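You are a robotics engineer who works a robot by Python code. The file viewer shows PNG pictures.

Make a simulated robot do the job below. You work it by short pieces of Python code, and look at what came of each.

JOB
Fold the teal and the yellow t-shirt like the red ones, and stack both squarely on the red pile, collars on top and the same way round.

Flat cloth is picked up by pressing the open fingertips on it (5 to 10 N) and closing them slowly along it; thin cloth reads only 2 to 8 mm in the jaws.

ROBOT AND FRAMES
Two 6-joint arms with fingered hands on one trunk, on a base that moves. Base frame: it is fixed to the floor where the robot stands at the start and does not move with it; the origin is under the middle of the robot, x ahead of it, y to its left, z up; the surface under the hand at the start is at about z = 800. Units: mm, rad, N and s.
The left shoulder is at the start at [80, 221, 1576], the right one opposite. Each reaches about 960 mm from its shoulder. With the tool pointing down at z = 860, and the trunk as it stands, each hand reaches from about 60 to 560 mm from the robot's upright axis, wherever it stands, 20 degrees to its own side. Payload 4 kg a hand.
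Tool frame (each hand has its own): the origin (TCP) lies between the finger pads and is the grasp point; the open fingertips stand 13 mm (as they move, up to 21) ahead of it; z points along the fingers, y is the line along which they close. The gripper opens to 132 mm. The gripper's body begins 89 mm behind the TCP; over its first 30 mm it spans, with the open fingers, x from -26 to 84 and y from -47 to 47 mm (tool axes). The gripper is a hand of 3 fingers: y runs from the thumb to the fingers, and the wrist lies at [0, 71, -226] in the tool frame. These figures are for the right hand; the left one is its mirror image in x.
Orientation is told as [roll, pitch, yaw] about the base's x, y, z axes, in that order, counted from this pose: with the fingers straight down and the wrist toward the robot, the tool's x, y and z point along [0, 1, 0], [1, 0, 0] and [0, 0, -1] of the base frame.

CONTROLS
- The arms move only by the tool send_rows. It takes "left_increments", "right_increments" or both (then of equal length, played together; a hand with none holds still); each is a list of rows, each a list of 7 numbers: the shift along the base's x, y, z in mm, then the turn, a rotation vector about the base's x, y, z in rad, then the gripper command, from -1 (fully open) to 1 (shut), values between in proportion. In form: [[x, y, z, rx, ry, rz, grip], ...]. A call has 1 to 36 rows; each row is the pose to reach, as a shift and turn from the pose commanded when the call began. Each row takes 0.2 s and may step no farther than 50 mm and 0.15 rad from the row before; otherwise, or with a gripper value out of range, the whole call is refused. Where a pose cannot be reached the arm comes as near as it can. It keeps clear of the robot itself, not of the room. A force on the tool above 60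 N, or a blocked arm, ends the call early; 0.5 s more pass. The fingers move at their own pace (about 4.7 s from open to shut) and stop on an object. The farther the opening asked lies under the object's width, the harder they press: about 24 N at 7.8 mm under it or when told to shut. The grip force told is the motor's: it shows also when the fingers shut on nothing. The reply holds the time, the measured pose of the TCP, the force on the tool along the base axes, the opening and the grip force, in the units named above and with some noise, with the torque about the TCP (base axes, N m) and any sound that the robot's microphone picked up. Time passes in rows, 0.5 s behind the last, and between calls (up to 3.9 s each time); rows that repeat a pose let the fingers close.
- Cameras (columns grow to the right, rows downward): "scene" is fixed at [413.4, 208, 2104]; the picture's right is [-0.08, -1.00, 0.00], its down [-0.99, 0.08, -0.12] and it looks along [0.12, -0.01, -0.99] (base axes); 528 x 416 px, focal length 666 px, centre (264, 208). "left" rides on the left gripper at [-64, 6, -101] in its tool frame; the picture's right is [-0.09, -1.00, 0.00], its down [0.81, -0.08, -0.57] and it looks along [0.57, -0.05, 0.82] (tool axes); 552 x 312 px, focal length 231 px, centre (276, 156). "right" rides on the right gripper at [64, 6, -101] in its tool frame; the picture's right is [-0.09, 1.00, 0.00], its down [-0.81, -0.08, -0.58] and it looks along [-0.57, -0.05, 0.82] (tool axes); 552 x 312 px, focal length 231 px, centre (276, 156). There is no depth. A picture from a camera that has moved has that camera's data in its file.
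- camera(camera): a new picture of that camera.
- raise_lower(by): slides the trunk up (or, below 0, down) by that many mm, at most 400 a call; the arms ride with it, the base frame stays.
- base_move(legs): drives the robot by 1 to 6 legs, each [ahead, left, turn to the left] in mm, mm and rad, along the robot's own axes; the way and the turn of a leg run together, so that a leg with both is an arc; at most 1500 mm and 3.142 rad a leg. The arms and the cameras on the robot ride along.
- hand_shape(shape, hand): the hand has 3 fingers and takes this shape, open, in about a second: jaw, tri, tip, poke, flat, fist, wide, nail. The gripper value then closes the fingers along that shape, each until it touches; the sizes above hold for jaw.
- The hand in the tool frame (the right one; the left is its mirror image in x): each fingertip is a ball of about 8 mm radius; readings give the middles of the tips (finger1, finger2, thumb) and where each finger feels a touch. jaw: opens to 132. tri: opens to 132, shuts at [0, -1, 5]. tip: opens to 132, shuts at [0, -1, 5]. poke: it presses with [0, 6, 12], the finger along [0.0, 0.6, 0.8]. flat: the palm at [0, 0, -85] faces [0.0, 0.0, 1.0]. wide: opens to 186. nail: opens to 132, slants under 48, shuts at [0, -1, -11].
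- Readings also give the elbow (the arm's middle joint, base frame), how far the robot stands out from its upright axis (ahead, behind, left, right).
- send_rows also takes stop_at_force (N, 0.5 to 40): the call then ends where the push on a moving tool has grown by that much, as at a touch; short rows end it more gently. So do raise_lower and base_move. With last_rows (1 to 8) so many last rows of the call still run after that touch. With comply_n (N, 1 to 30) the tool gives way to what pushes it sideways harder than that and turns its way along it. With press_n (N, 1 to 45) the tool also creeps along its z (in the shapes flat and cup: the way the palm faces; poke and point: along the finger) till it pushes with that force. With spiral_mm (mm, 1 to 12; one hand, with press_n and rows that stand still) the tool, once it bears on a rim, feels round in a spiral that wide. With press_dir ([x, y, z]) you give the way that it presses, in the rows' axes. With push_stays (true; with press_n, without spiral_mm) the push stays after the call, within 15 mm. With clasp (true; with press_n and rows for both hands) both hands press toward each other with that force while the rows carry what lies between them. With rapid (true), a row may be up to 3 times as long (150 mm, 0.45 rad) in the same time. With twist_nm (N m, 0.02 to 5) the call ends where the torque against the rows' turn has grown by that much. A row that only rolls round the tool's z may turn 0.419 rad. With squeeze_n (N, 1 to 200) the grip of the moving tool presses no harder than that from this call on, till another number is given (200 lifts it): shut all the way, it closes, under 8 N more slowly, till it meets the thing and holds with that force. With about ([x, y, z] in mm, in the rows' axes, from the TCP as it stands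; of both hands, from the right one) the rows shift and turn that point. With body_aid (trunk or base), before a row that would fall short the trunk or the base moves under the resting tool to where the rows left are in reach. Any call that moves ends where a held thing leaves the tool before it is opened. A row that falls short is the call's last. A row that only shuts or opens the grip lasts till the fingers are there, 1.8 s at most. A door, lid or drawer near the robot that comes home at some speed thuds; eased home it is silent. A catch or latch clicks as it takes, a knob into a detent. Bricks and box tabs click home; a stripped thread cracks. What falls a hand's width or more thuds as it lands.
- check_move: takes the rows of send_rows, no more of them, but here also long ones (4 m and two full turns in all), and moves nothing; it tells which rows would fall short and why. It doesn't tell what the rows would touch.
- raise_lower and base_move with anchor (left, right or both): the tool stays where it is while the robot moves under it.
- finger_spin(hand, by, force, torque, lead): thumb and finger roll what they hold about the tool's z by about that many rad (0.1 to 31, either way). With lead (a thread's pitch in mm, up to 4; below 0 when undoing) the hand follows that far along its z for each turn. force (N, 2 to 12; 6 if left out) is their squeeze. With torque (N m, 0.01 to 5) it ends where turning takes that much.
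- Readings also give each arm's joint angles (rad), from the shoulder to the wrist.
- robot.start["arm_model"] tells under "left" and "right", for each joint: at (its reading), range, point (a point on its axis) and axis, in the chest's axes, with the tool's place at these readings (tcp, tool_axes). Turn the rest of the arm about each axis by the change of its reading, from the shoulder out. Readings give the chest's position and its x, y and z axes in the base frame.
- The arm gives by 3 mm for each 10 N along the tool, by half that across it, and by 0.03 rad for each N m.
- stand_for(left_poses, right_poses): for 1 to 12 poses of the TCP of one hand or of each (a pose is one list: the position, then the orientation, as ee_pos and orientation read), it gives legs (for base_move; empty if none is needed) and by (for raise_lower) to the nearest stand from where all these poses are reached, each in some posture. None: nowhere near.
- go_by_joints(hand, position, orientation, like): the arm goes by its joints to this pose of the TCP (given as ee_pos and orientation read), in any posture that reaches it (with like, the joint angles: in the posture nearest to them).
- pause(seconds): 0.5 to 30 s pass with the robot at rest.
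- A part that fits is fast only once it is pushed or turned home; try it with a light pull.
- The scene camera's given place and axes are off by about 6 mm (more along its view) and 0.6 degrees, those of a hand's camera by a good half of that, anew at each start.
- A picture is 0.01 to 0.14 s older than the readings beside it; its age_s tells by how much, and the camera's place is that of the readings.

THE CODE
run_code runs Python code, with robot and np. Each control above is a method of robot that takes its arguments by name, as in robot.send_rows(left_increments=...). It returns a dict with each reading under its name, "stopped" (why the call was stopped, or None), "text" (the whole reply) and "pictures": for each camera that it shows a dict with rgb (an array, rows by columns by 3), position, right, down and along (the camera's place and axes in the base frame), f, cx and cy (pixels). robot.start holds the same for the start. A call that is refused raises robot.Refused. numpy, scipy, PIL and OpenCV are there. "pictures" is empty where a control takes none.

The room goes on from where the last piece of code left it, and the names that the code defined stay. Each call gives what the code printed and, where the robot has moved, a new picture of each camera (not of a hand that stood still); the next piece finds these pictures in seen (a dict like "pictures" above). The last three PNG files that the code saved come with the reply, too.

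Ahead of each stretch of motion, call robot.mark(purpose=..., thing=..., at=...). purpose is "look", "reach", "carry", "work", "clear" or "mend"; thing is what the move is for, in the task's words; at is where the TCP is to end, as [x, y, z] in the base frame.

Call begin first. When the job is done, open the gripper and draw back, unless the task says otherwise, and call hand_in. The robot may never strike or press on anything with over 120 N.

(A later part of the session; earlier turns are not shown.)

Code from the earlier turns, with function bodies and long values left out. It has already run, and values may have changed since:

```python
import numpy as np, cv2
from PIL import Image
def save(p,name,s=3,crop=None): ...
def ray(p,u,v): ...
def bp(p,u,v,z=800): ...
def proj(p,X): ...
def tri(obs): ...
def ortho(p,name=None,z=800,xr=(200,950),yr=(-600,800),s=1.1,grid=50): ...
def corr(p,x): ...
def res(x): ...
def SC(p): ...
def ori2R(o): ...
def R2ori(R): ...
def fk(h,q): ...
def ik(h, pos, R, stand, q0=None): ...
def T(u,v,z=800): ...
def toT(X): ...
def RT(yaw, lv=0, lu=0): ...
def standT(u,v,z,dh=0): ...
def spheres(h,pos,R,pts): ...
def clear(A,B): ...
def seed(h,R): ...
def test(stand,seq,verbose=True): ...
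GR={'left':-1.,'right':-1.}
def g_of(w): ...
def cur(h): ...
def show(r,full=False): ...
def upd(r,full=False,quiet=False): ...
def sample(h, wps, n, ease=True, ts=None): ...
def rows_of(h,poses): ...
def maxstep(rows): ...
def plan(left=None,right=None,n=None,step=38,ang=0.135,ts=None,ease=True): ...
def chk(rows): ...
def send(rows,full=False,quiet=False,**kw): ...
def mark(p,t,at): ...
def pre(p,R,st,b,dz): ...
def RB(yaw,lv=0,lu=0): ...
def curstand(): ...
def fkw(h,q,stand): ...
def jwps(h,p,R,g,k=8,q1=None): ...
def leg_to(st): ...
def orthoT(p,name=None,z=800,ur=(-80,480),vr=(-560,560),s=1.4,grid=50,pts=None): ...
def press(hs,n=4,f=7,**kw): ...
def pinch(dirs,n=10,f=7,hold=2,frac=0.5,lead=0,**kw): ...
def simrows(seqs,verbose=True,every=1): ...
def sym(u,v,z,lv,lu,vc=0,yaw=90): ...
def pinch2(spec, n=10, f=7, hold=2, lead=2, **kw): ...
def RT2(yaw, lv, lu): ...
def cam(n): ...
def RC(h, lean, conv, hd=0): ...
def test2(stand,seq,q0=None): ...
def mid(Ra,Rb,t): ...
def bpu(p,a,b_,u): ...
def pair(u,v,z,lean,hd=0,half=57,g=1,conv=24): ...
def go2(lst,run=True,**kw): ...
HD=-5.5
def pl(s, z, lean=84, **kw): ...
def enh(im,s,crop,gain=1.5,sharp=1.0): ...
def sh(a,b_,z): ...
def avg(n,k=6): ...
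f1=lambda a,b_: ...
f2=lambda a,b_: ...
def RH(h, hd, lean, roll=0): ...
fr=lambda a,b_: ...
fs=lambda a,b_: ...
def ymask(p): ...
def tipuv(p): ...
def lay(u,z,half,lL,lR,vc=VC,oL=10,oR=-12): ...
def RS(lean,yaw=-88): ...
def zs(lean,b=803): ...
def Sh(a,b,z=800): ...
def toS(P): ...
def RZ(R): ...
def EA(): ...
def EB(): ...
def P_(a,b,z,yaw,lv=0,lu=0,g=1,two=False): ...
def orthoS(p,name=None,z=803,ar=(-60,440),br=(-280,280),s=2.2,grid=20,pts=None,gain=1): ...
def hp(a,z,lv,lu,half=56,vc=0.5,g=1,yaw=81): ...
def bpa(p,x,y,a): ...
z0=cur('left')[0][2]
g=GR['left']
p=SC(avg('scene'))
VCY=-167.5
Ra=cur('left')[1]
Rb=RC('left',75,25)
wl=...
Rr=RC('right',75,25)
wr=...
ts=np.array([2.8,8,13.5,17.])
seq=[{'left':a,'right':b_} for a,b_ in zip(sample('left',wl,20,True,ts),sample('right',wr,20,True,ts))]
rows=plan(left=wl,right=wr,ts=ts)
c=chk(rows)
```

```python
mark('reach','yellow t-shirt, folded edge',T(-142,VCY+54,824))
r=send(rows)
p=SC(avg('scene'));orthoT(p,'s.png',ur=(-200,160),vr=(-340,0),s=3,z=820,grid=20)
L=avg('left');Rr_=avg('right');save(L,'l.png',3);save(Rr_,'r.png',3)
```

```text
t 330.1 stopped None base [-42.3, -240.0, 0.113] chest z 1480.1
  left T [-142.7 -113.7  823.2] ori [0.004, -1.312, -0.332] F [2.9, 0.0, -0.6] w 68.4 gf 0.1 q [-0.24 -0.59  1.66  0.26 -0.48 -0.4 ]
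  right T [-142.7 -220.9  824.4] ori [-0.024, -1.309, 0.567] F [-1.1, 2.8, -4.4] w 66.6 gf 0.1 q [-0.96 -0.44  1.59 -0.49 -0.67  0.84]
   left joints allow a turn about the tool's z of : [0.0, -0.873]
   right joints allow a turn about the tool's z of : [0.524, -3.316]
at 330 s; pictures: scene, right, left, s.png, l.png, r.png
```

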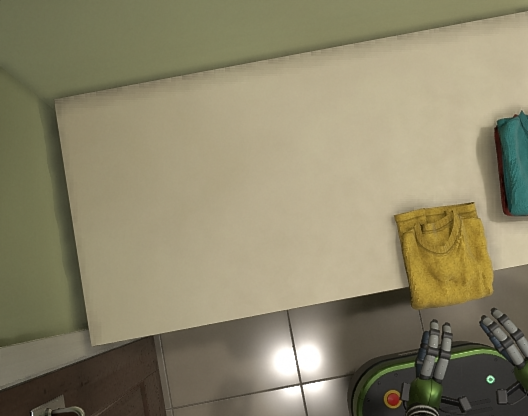

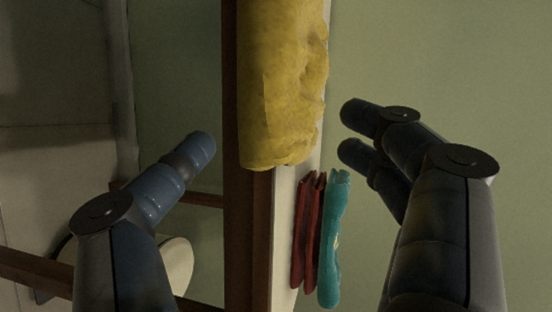

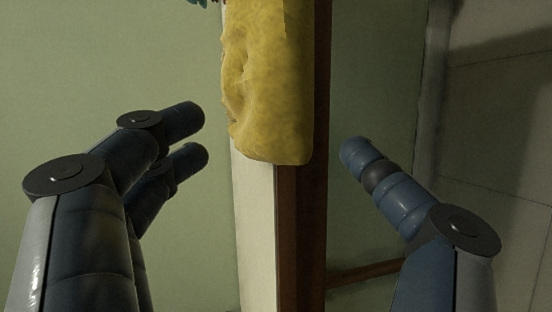

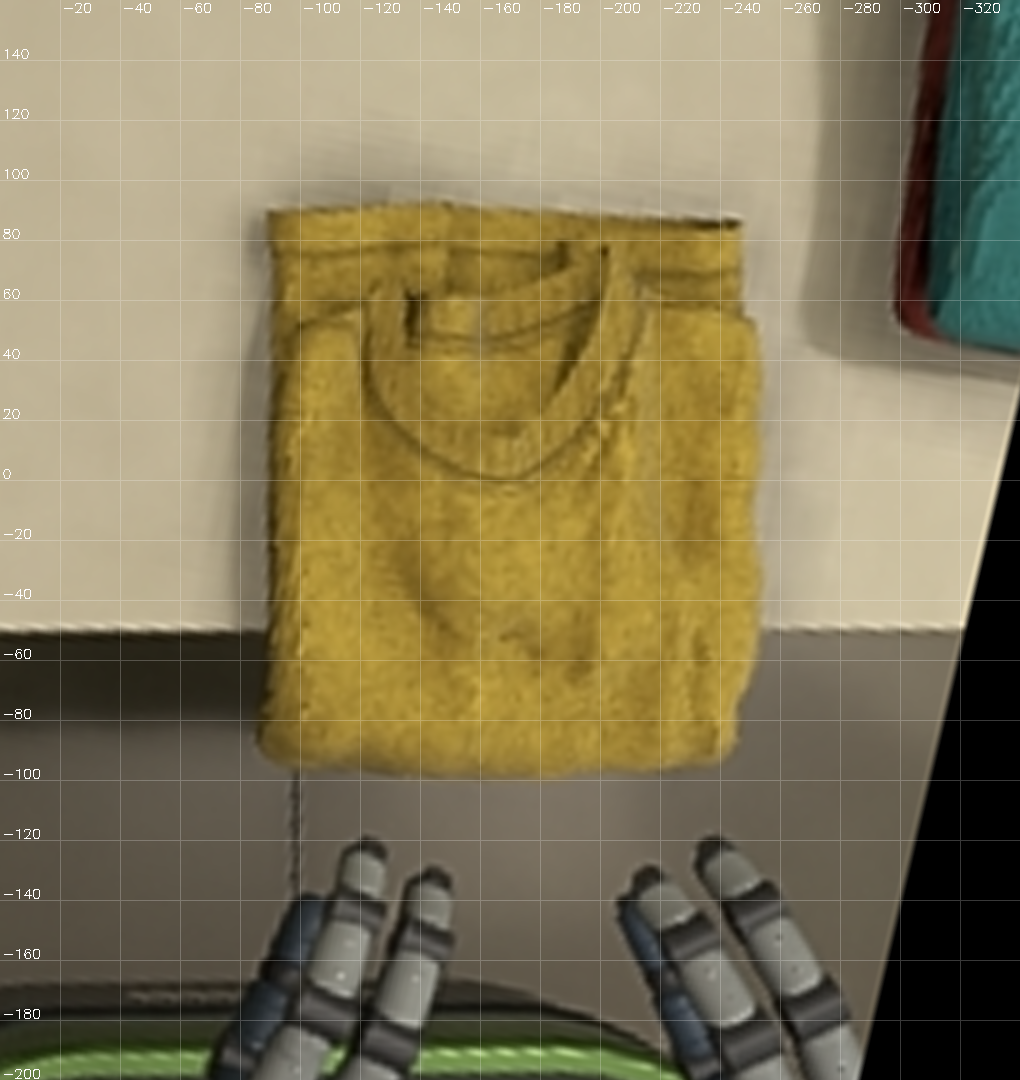

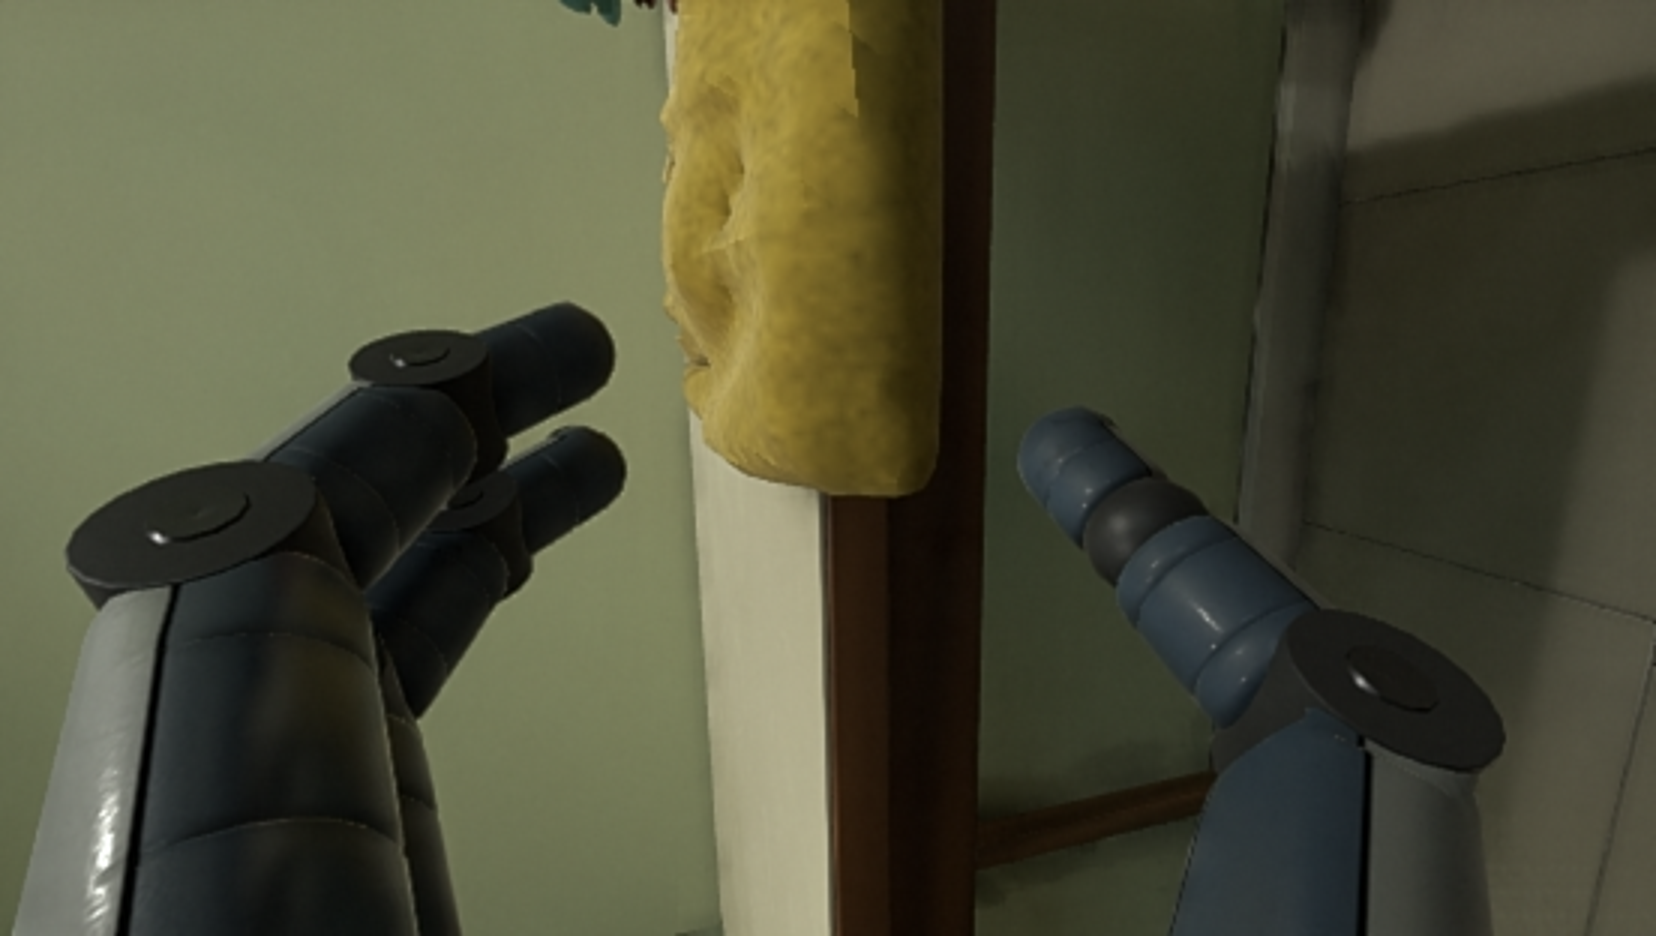

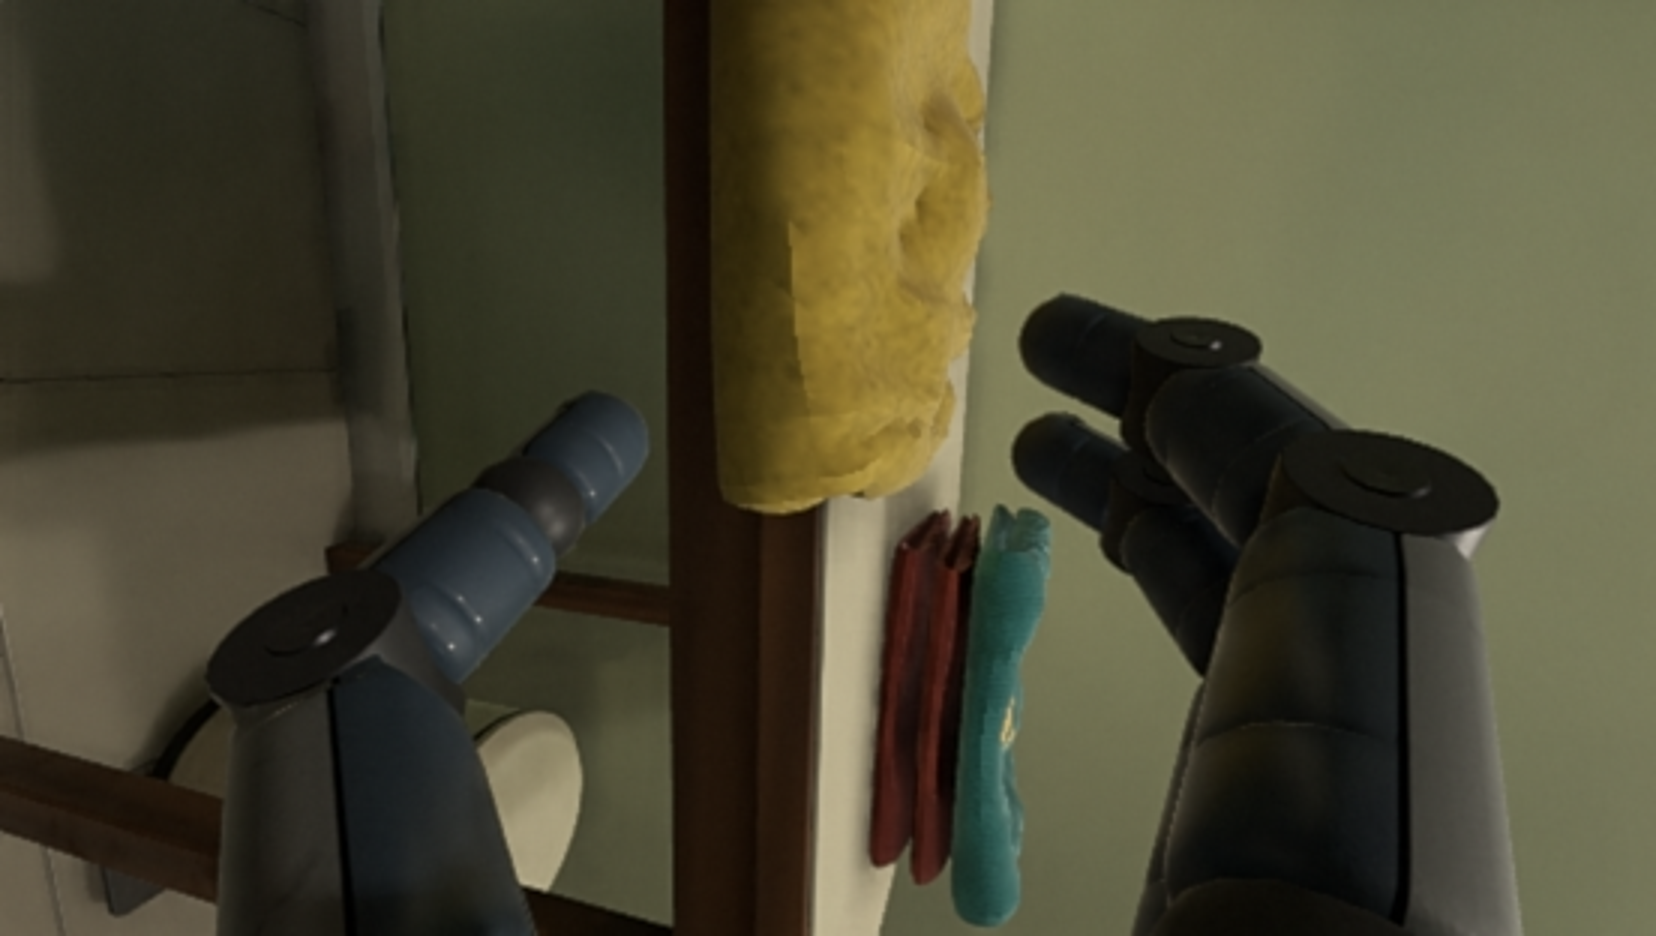

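```python
for u in(-85,-75):
    print(u,'bottom',bpu(L,314,120,u).round(),bpu(Rr_,238,120,u).round(),'corner',bpu(L,298,165,u).round(),bpu(Rr_,256,171,u).round())
for u in(-70,-60,-50):
    print(u,'top',bpu(L,236,140,u).round(),bpu(Rr_,312,150,u).round(),bpu(L,228,60,u).round(),bpu(Rr_,322,60,u).round())
Image.fromarray(enh(Rr_['rgb'],8,(270,160,370,312),1.3)).save('r.png')
for n,px,u in[('red0 NL',(297,184),50),('red1 NL',(316,185),50),('teal NL',(330,184),48),('teal top',(337,240),55),('teal bot',(319,240),50),('teal NR',(328,308),34),('red1 NR',(308,294),38),('red0 NR',(294,288),38),('teal far top',(350,178),200)]:
    print(n,bpu(Rr_,*px,u).round())
```

```text
-85 bottom [ -85. -124.  776.] [ -85. -212.  777.] corner [-85. -88. 790.] [ -85. -253.  793.]
-75 bottom [ -75. -123.  771.] [ -75. -213.  772.] corner [-75. -85. 786.] [ -75. -256.  789.]
-70 top [ -70. -109.  837.] [ -70. -235.  836.] [ -70. -170.  840.] [ -70. -165.  839.]
-60 top [ -60. -108.  836.] [ -60. -236.  835.] [ -60. -172.  839.] [ -60. -163.  838.]
-50 top [ -50. -107.  835.] [ -50. -238.  834.] [ -50. -174.  838.] [ -50. -161.  837.]
red0 NL [  50. -304.  804.]
red1 NL [  50. -302.  831.]
teal NL [  48. -298.  849.]
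teal top [  55. -381.  865.]
teal bot [  50. -383.  840.]
teal NR [  34. -476.  860.]
red1 NR [  38. -464.  831.]
red0 NR [  38. -460.  810.]
teal far top [ 200. -328.  883.]
at 330 s; pictures: r.png
```

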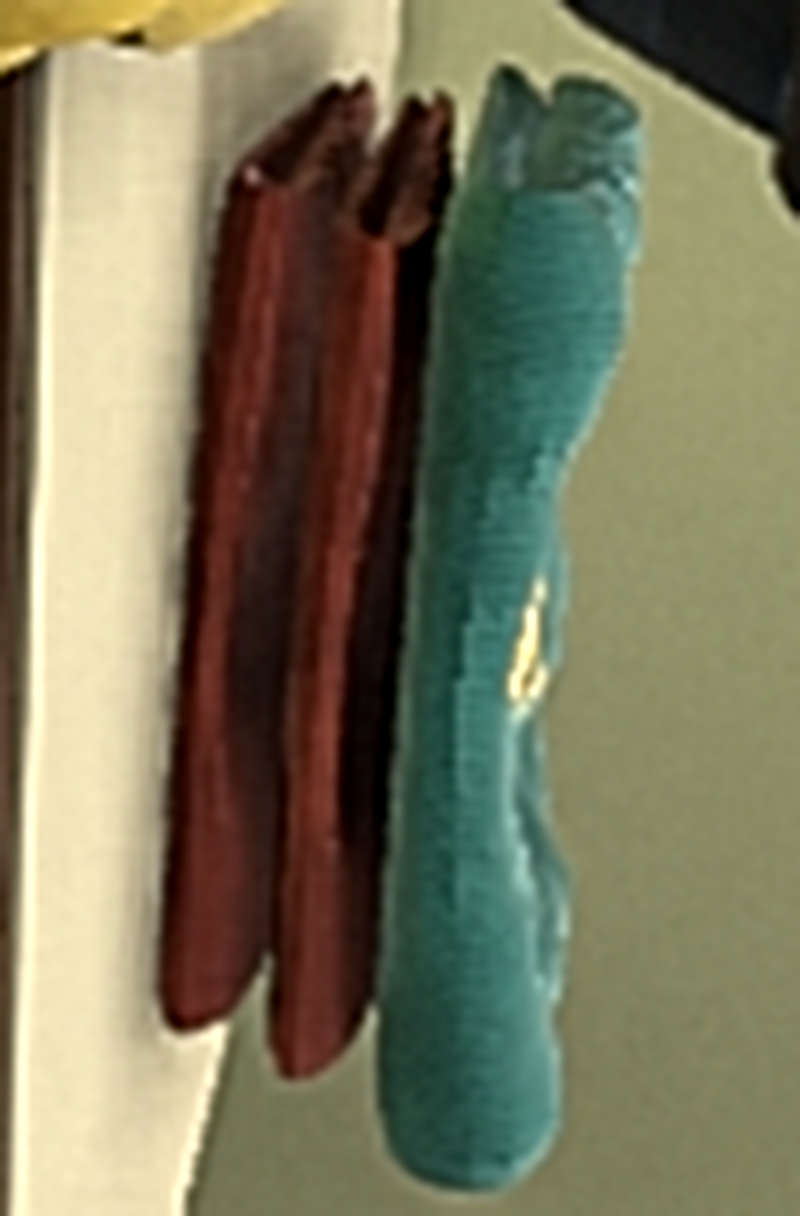

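```python
mark('reach','yellow t-shirt, folded edge',T(-69,VCY+54,805))
g=g_of(76)
wl=[(T(-122,VCY+54,808),RC('left',78,25),g),(T(-69,VCY+54,805),RC('left',80,25),g)]
wr=[(T(-122,VCY-54,808),RC('right',78,25),g),(T(-69,VCY-54,805),RC('right',80,25),g)]
simrows([{'left':a,'right':b} for a,b in zip(wl,wr)])
rows=plan(left=wl,right=wr,n=7)
c=chk(rows)
if 'short' not in c['text']:
    r=send(rows,quiet=True)
    print(r['stopped'],r['left_wrist_force'],r['right_wrist_force'])
    if not r['stopped']:
        mark('work','yellow t-shirt, clamp the folded edge',T(-69,VCY+54,807))
        rows={h:[[0,0,2*min(1,i/12),0,0,0,float(min(1,g+(1-g)*i/13))] for i in range(1,17)] for h in('left','right')}
        r=send(rows,squeeze_n=12)
    p=SC(avg('scene'));orthoT(p,'s.png',ur=(-200,160),vr=(-340,0),s=3,z=820,grid=20)
    L=avg('left');Rr_=avg('right');save(L,'l.png',2);save(Rr_,'r.png',2)
```

```text
0  l e=0 q=[-0.14 -0.53  1.54  0.48 -0.42 -0.68] wall=554 wr=[-309.  -26.  924.] r e=0 q=[-0.92 -0.38  1.46 -0.57 -0.56  0.9 ] wall=554 wr=[-309. -309.  924.] clr 38
1  l e=0 q=[-0.09 -0.4   1.44  0.56 -0.43 -0.8 ] wall=501 wr=[-259.  -25.  914.] r e=0 q=[-0.73 -0.28  1.36 -0.45 -0.44  0.65] wall=501 wr=[-259. -310.  914.] clr 39
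rows [7, 7] check: every row is in reach
left fingertips at the last pose, as now bent (base frame): [[384.0, -91.0, 845.0], [392.0, -69.0, 845.0], [373.0, -75.0, 761.0]]
right fingertips at the last pose, as now bent (base frame): [[392.0, -167.0, 844.0], [405.0, -188.0, 844.0], [385.0, -185.0, 763.0]]
None [2.8, -0.3, -0.9] [-1.1, 2.4, -4.8]
t 337.4 stopped None base [-42.3, -240.0, 0.113] chest z 1480.1
  left T [ -69.  -113.   806.9] ori [0.007, -1.396, -0.335] F [3.1, -0.3, -0.8] w 14.1 gf 12.8 q [-0.12 -0.4   1.45  0.52 -0.42 -0.73]
  right T [ -69.1 -221.1  806.7] ori [0.005, -1.396, 0.539] F [-0.7, 2.7, -4.0] w 11.4 gf 12.2 q [-0.7  -0.29  1.37 -0.41 -0.43  0.58]
   left_mean force : [2.94, -0.53, -0.87]
   right_mean force : [-0.69, 2.7, -3.85]
   left joints allow a turn about the tool's z of : [0.175, -3.142]
   right joints allow a turn about the tool's z of : [0.175, -2.443]
at 338 s; pictures: scene, right, left, s.png, l.png, r.png
```

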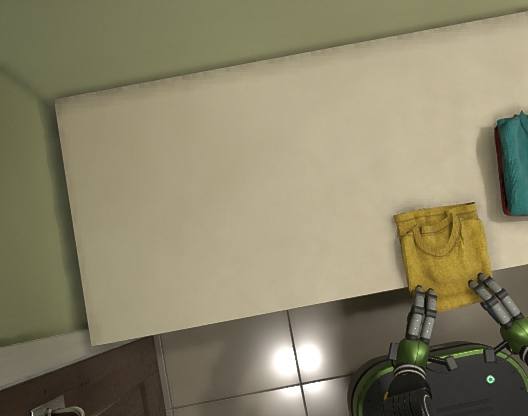

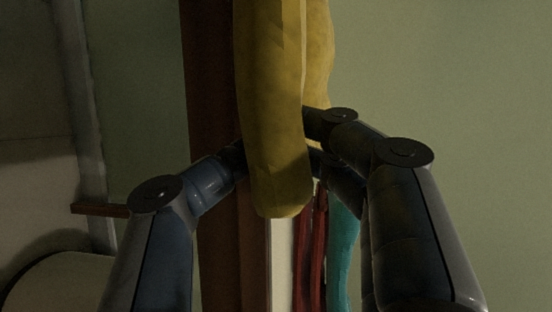

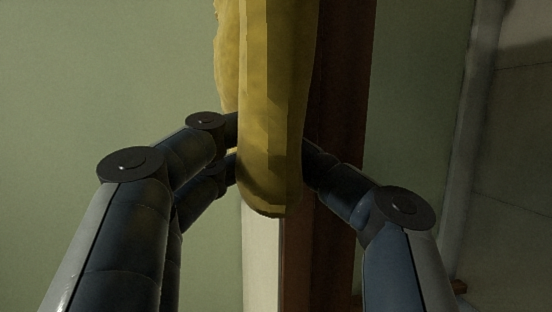

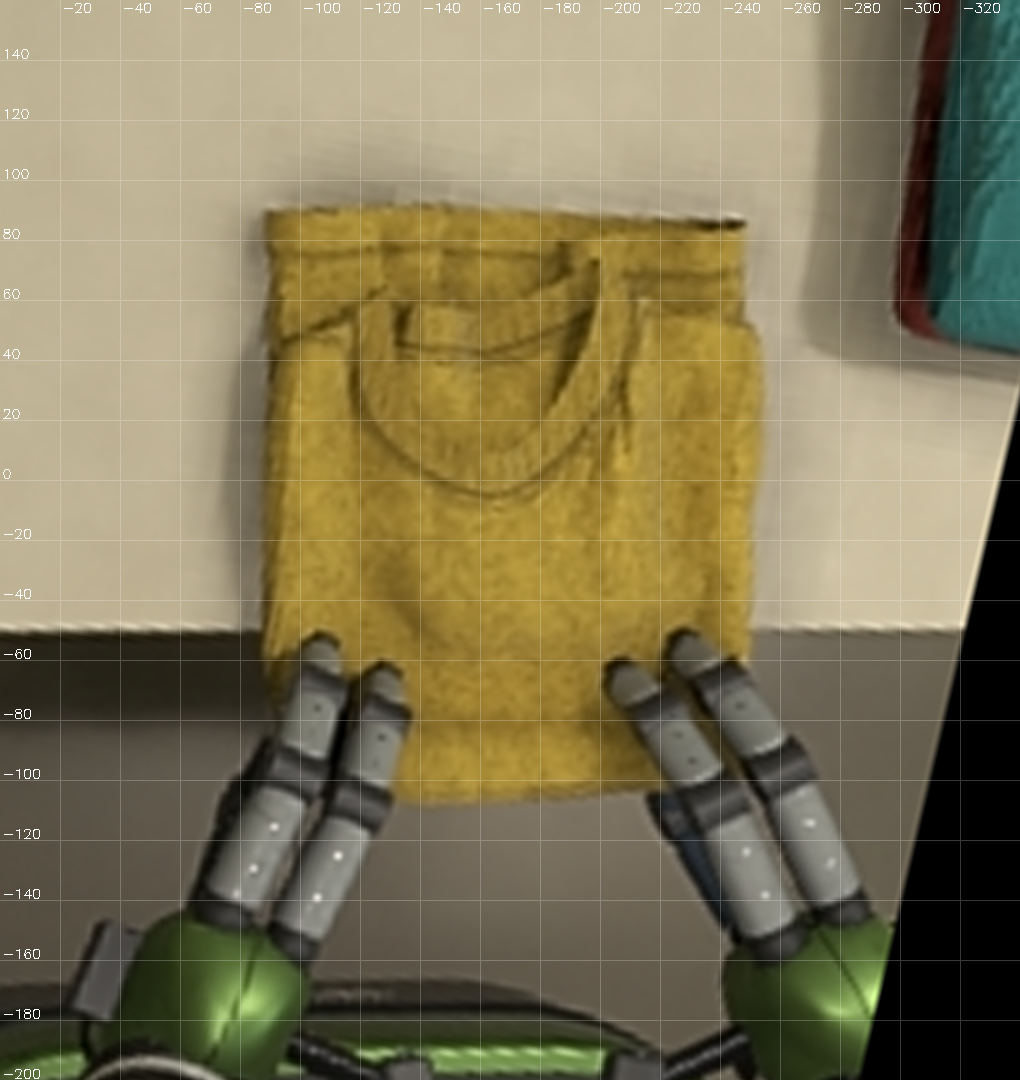

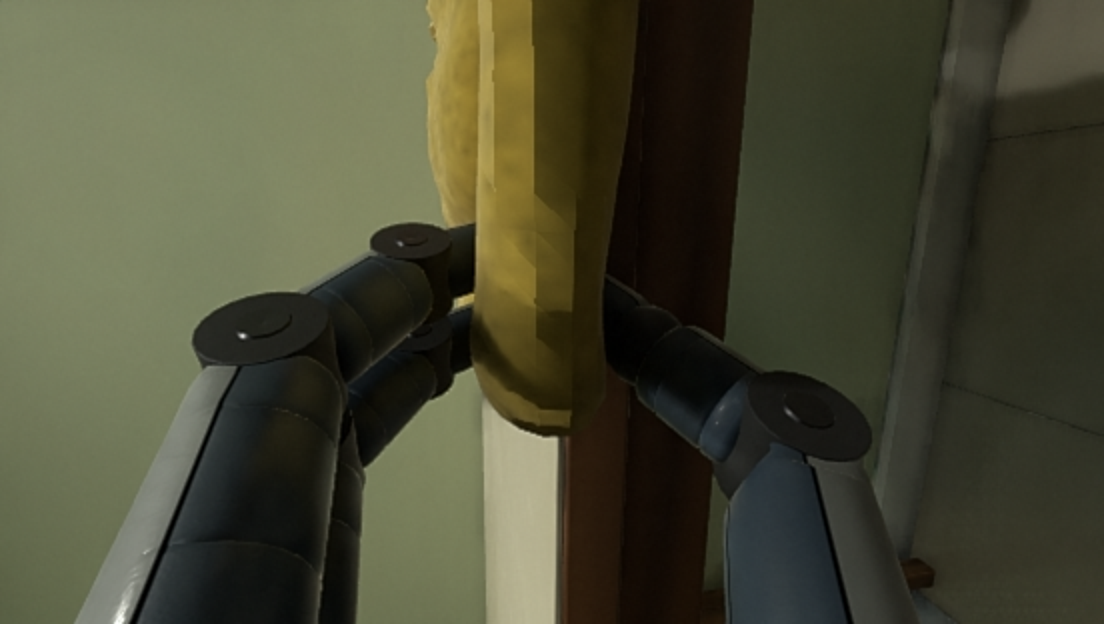

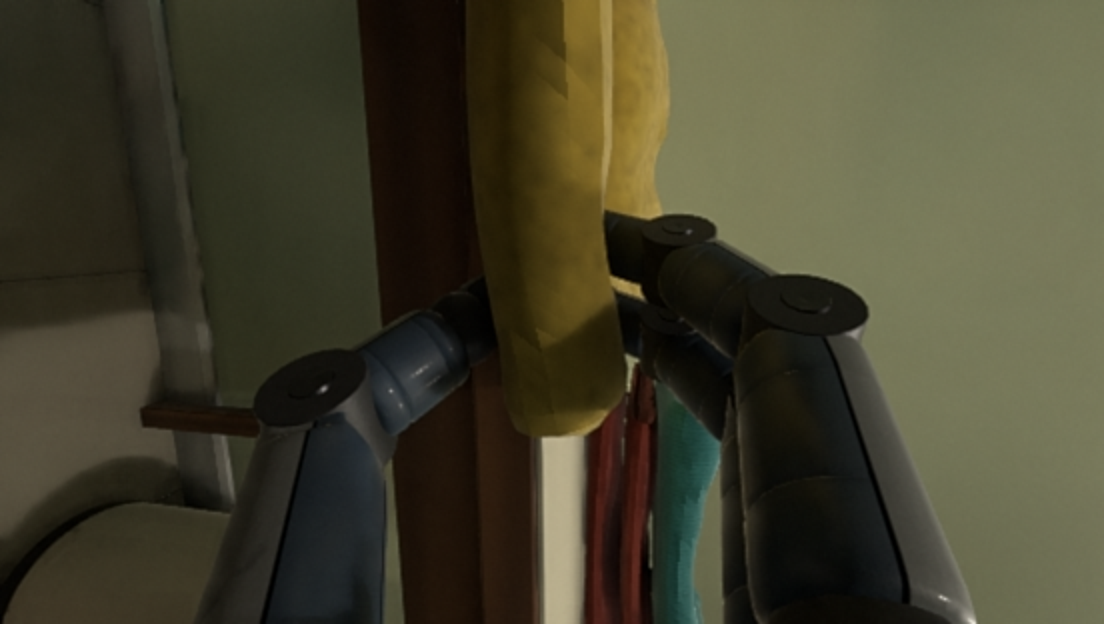

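```python
HK=dict(half=54,conv=25)
def ply(s,z,lean=84,dv=0,**kw):
    k=dict(HK);k.update(kw)
    return pair(46+s*np.cos(np.radians(HD)),-389+dv+s*np.sin(np.radians(HD)),z,lean,HD,**k)
mark('carry','yellow t-shirt, to the pile',T(228,-406,1060))
lst=[pair(-68,VCY,850,80,**HK),pair(-45,VCY-2,930,82,**HK),pair(0,VCY-8,1015,84,**HK),pair(45,-235,1062,84,-1.5,**HK),pair(150,-360,1072,84,-4.5,**HK),ply(183,1062)]
simrows([{'left':a,'right':b} for a,b in lst])
r=go2(lst,step=27,run=False)
```

```text
0  l e=0 q=[-0.09 -0.47  1.63  0.45 -0.54 -0.66] wall=500 wr=[-258.  -25.  959.] r e=0 q=[-0.72 -0.35  1.56 -0.35 -0.56  0.53] wall=500 wr=[-258. -310.  959.] clr 39
1  l e=0 q=[-0.08 -0.5   1.88  0.37 -0.72 -0.56] wall=477 wr=[-239.  -25. 1031.] r e=0 q=[-0.65 -0.38  1.81 -0.22 -0.72  0.34] wall=477 wr=[-239. -314. 1031.] clr 39
2  l e=0 q=[-0.09 -0.42  2.06  0.31 -0.93 -0.45] wall=432 wr=[-197.  -30. 1109.] r e=0 q=[-0.53 -0.33  2.   -0.09 -0.91  0.13] wall=432 wr=[-197. -321. 1109.] clr 40
3  l e=0 q=[-0.27 -0.25  2.07  0.16 -1.07 -0.22] wall=386 wr=[-148.  -84. 1156.] r e=0 q=[-0.28 -0.28  2.09  0.1  -1.06 -0.14] wall=388 wr=[-155. -375. 1156.] clr 40
4  l e=0 q=[-0.46  0.14  1.69  0.05 -1.06 -0.07] wall=278 wr=[ -35. -199. 1166.] r e=0 q=[ 0.11 -0.04  1.89  0.34 -1.17 -0.48] wall=286 wr=[ -57. -490. 1166.] clr 40
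5  l e=0 q=[-0.47  0.39  1.3   0.07 -0.94 -0.09] wall=199 wr=[  46. -243. 1156.] r e=0 q=[ 0.19  0.17  1.61  0.39 -1.13 -0.57] wall=209 wr=[  18. -533. 1156.] clr 40
at 338 s; pictures: scene
```

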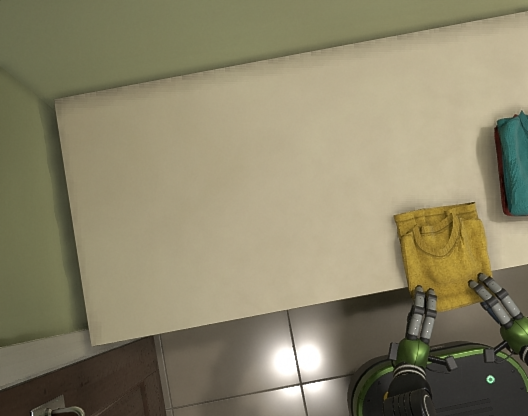

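```python
r=go2(lst,step=27)
p=SC(avg('scene'));save(p,'s.png',5,(380,60,528,260))
L=avg('left');Rr_=avg('right');save(L,'l.png',3);save(Rr_,'r.png',3)
```

```text
t 345.3 stopped None base [-42.3, -240.0, 0.113] chest z 1480.1
  left T [ 233.3 -353.4 1061.7] ori [-0.005, -1.463, -0.422] F [3.1, -0.5, -1.4] w 9.6 gf 12.1 q [-0.47  0.4   1.31  0.06 -0.94 -0.08]
  right T [ 223.2 -461.2 1062.4] ori [0.07, -1.464, 0.377] F [-0.7, 3.6, -4.8] w 11.1 gf 12.1 q [ 0.2   0.18  1.62  0.4  -1.14 -0.57]
   left joints allow a turn about the tool's z of : [2.793, -2.793]
   right joints allow a turn about the tool's z of : [3.491, -1.571]
at 346 s; pictures: scene, right, left, s.png, l.png, r.png
```

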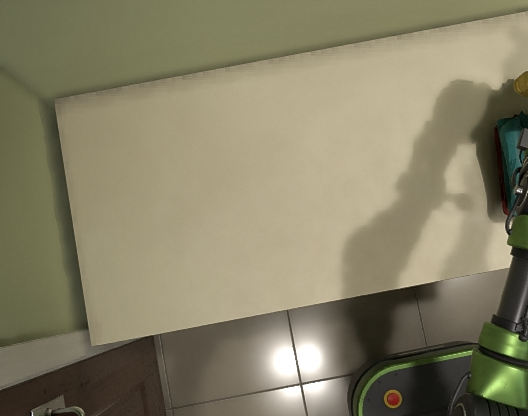

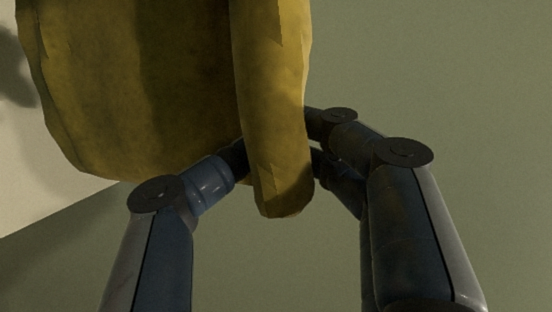

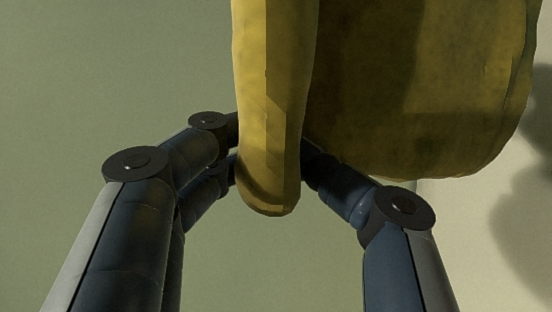

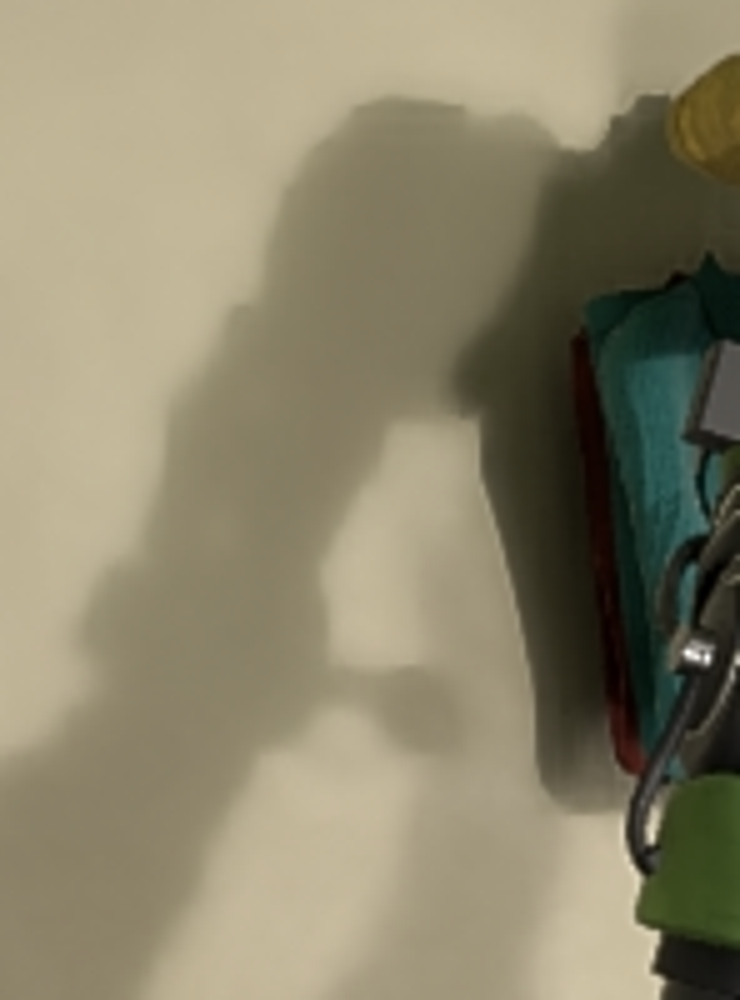

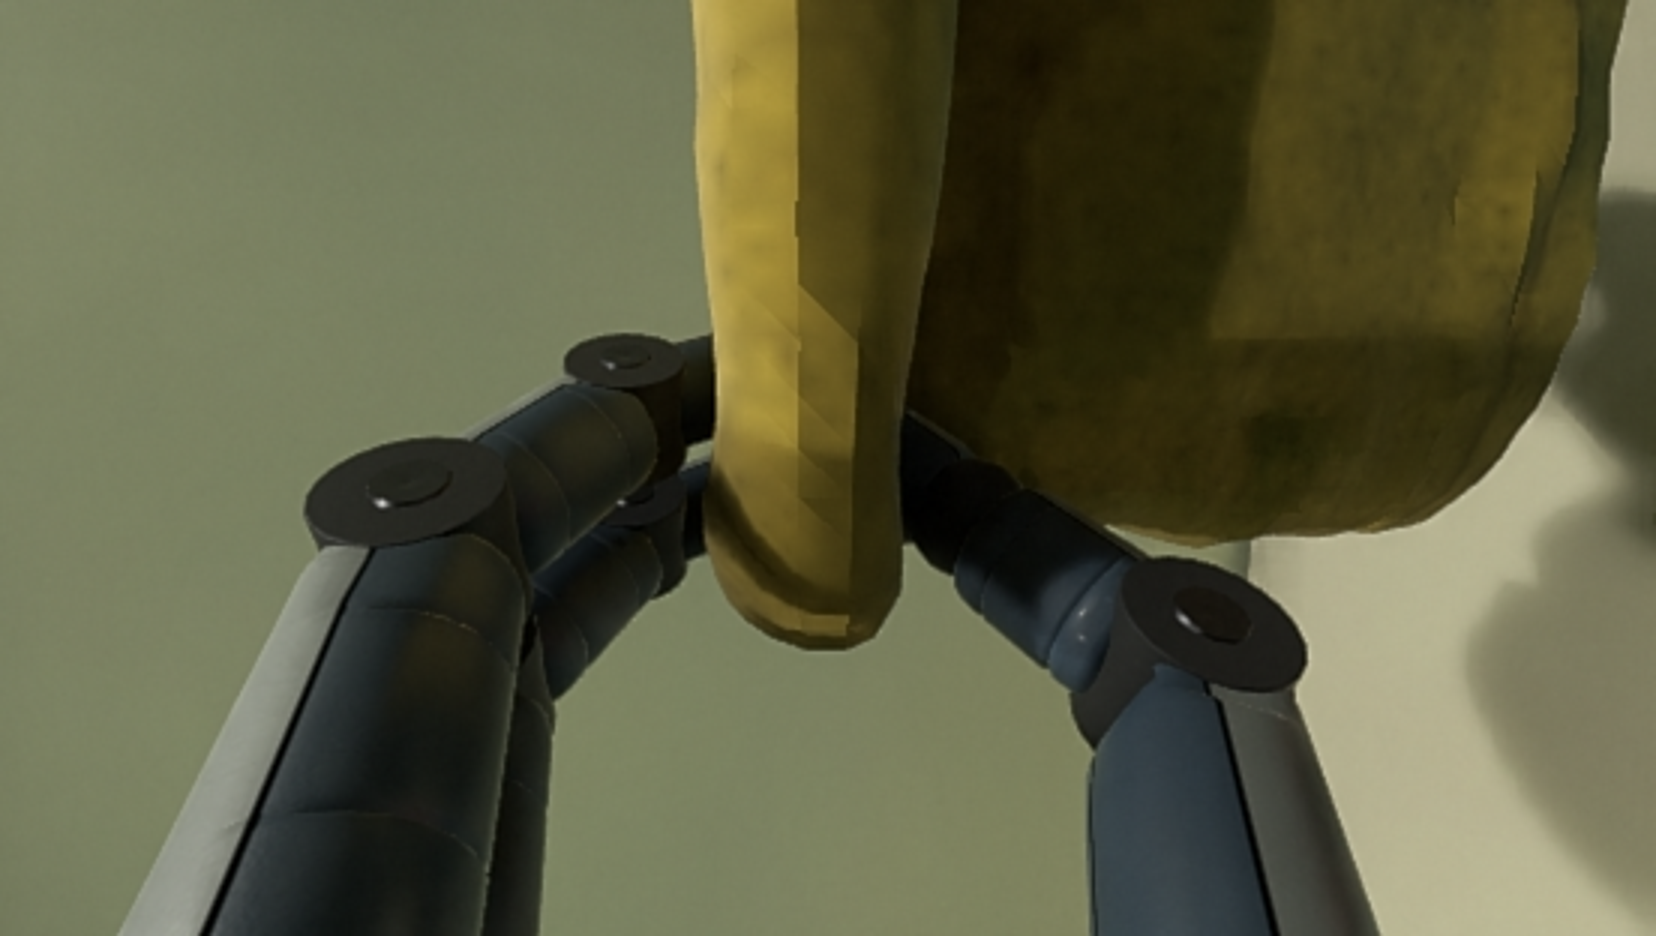

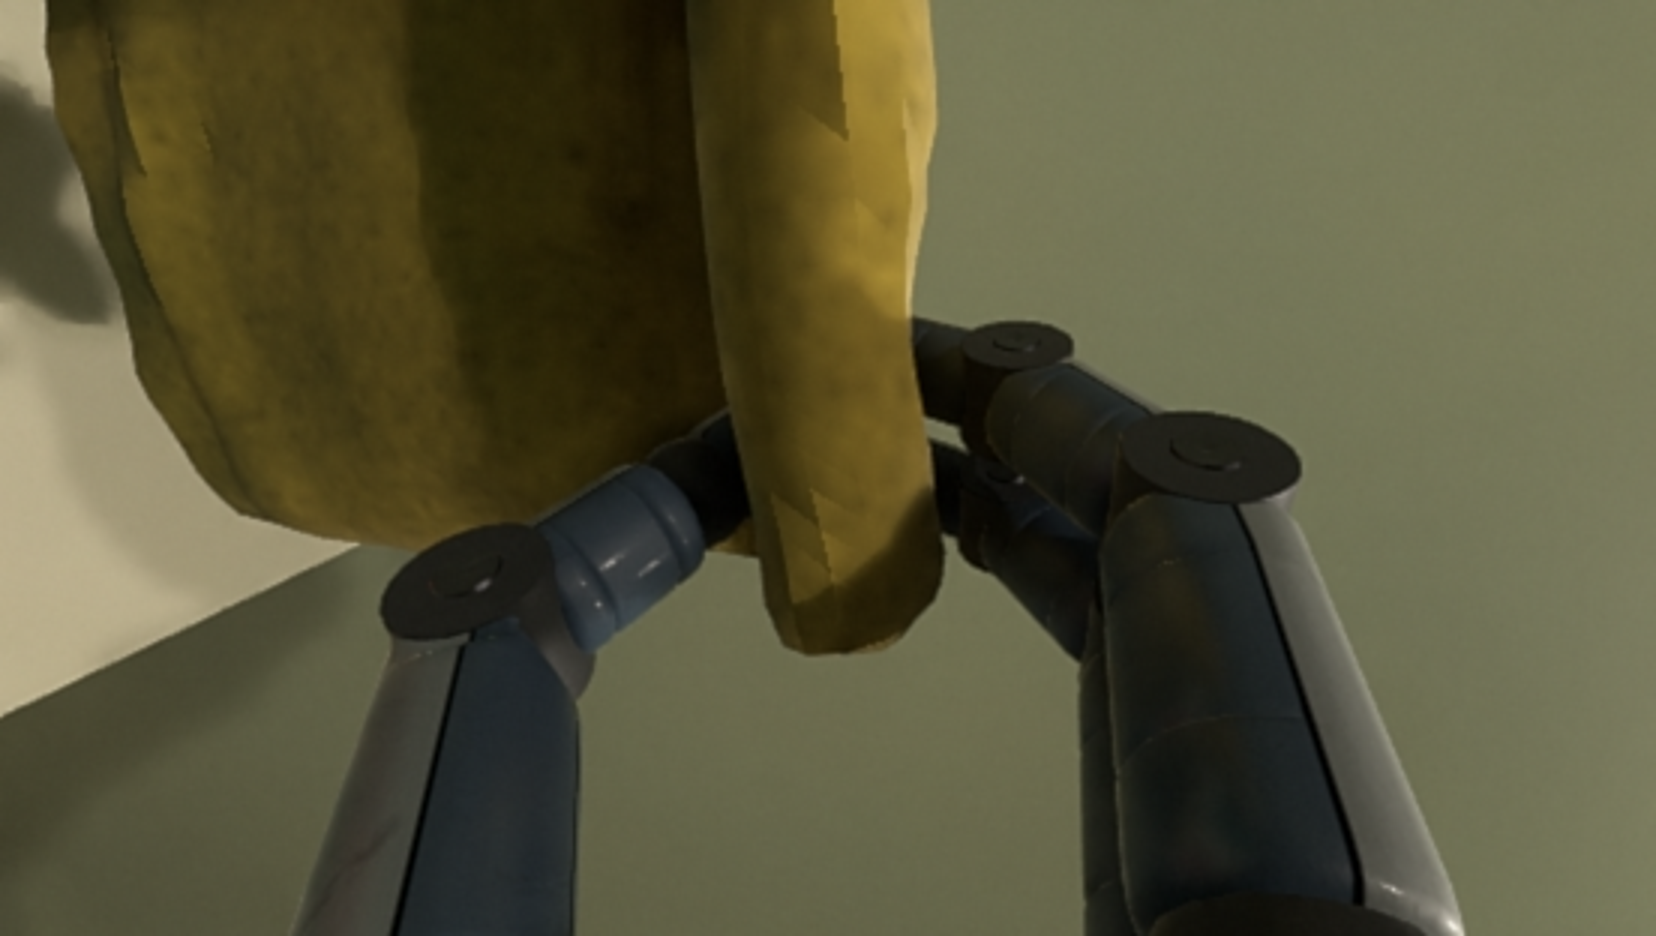

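```python
X,e=tri([(L,476,173),(p,515,85)]);print('hem corner L',toT(X).round(),e)
# hem line seen by both hand cameras: intersect for a range of u
for u in(260,275,290,305):
    print(u,'L',[bpu(L,a,b_,u).round() for a,b_ in[(476,173),(517,127),(531,85),(541,3)]])
    print(u,'R',[bpu(Rr_,a,b_,u).round() for a,b_ in[(78,170),(45,123),(30,70),(16,5)]])
for z in (900,915,930): print(z,toT(bp(p,514,85,z)).round(),toT(bp(p,527,71,z)).round(),toT(bp(p,527,97,z)).round())
```

```text
hem corner L [ 276. -338.  898.] [array([-7.9, -6.6]), array([-2.6,  3.1])]
260 L [array([ 260., -336.,  909.]), array([ 260., -370.,  878.]), array([ 260., -401.,  870.]), array([ 260., -459.,  869.])]
260 R [array([ 260., -486.,  896.]), array([ 260., -448.,  879.]), array([ 260., -409.,  882.]), array([ 260., -369.,  887.])]
275 L [array([ 275., -333.,  892.]), array([ 275., -371.,  857.]), array([ 275., -406.,  848.]), array([ 275., -469.,  847.])]
275 R [array([ 275., -491.,  878.]), array([ 275., -449.,  860.]), array([ 275., -407.,  862.]), array([ 275., -362.,  868.])]
290 L [array([ 290., -331.,  874.]), array([ 290., -373.,  837.]), array([ 290., -410.,  827.]), array([ 290., -480.,  826.])]
290 R [array([ 290., -496.,  859.]), array([ 290., -450.,  840.]), array([ 290., -405.,  842.]), array([ 290., -356.,  849.])]
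305 L [array([ 305., -329.,  857.]), array([ 305., -374.,  816.]), array([ 305., -415.,  805.]), array([ 305., -490.,  804.])]
305 R [array([ 305., -501.,  841.]), array([ 305., -452.,  820.]), array([ 305., -402.,  823.]), array([ 305., -349.,  830.])]
900 [ 281. -342.  900.] [ 303. -372.  900.] [ 254. -360.  900.]
915 [ 278. -336.  915.] [ 299. -365.  915.] [ 251. -354.  915.]
930 [ 274. -329.  930.] [ 295. -358.  930.] [ 248. -347.  930.]
at 346 s; pictures: none, as the robot has not moved
```

```python
mark('carry','yellow t-shirt, lay on the pile',T(102,-394,920))
r=go2([ply(175,1042),ply(161,1021),ply(130,995,83),ply(92,959,80),ply(56,922,76)],step=14)
p=SC(avg('scene'));orthoT(p,'s.png',ur=(0,330),vr=(-420,-250),s=3.5,z=875,grid=20)
L=avg('left');Rr_=avg('right');save(L,'l.png',3);save(Rr_,'r.png',3)
```

```text
t 349.7 stopped None base [-42.3, -240.0, 0.113] chest z 1480.2
  left T [ 106.4 -340.4  922.3] ori [-0.014, -1.333, -0.415] F [2.6, -0.4, -0.4] w 9.6 gf 12.2 q [-0.58  0.13  1.35 -0.03 -0.84  0.05]
  right T [  96.4 -447.5  921.8] ori [-0.028, -1.328, 0.473] F [-1.2, 3.2, -3.6] w 11.1 gf 11.8 q [ 0.21 -0.12  1.63  0.37 -0.98 -0.66]
   left joints allow a turn about the tool's z of : [2.793, -2.793]
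   right joints allow a turn about the tool's z of : [3.491, -1.396]
at 350 s; pictures: scene, right, left, s.png, l.png, r.png
```

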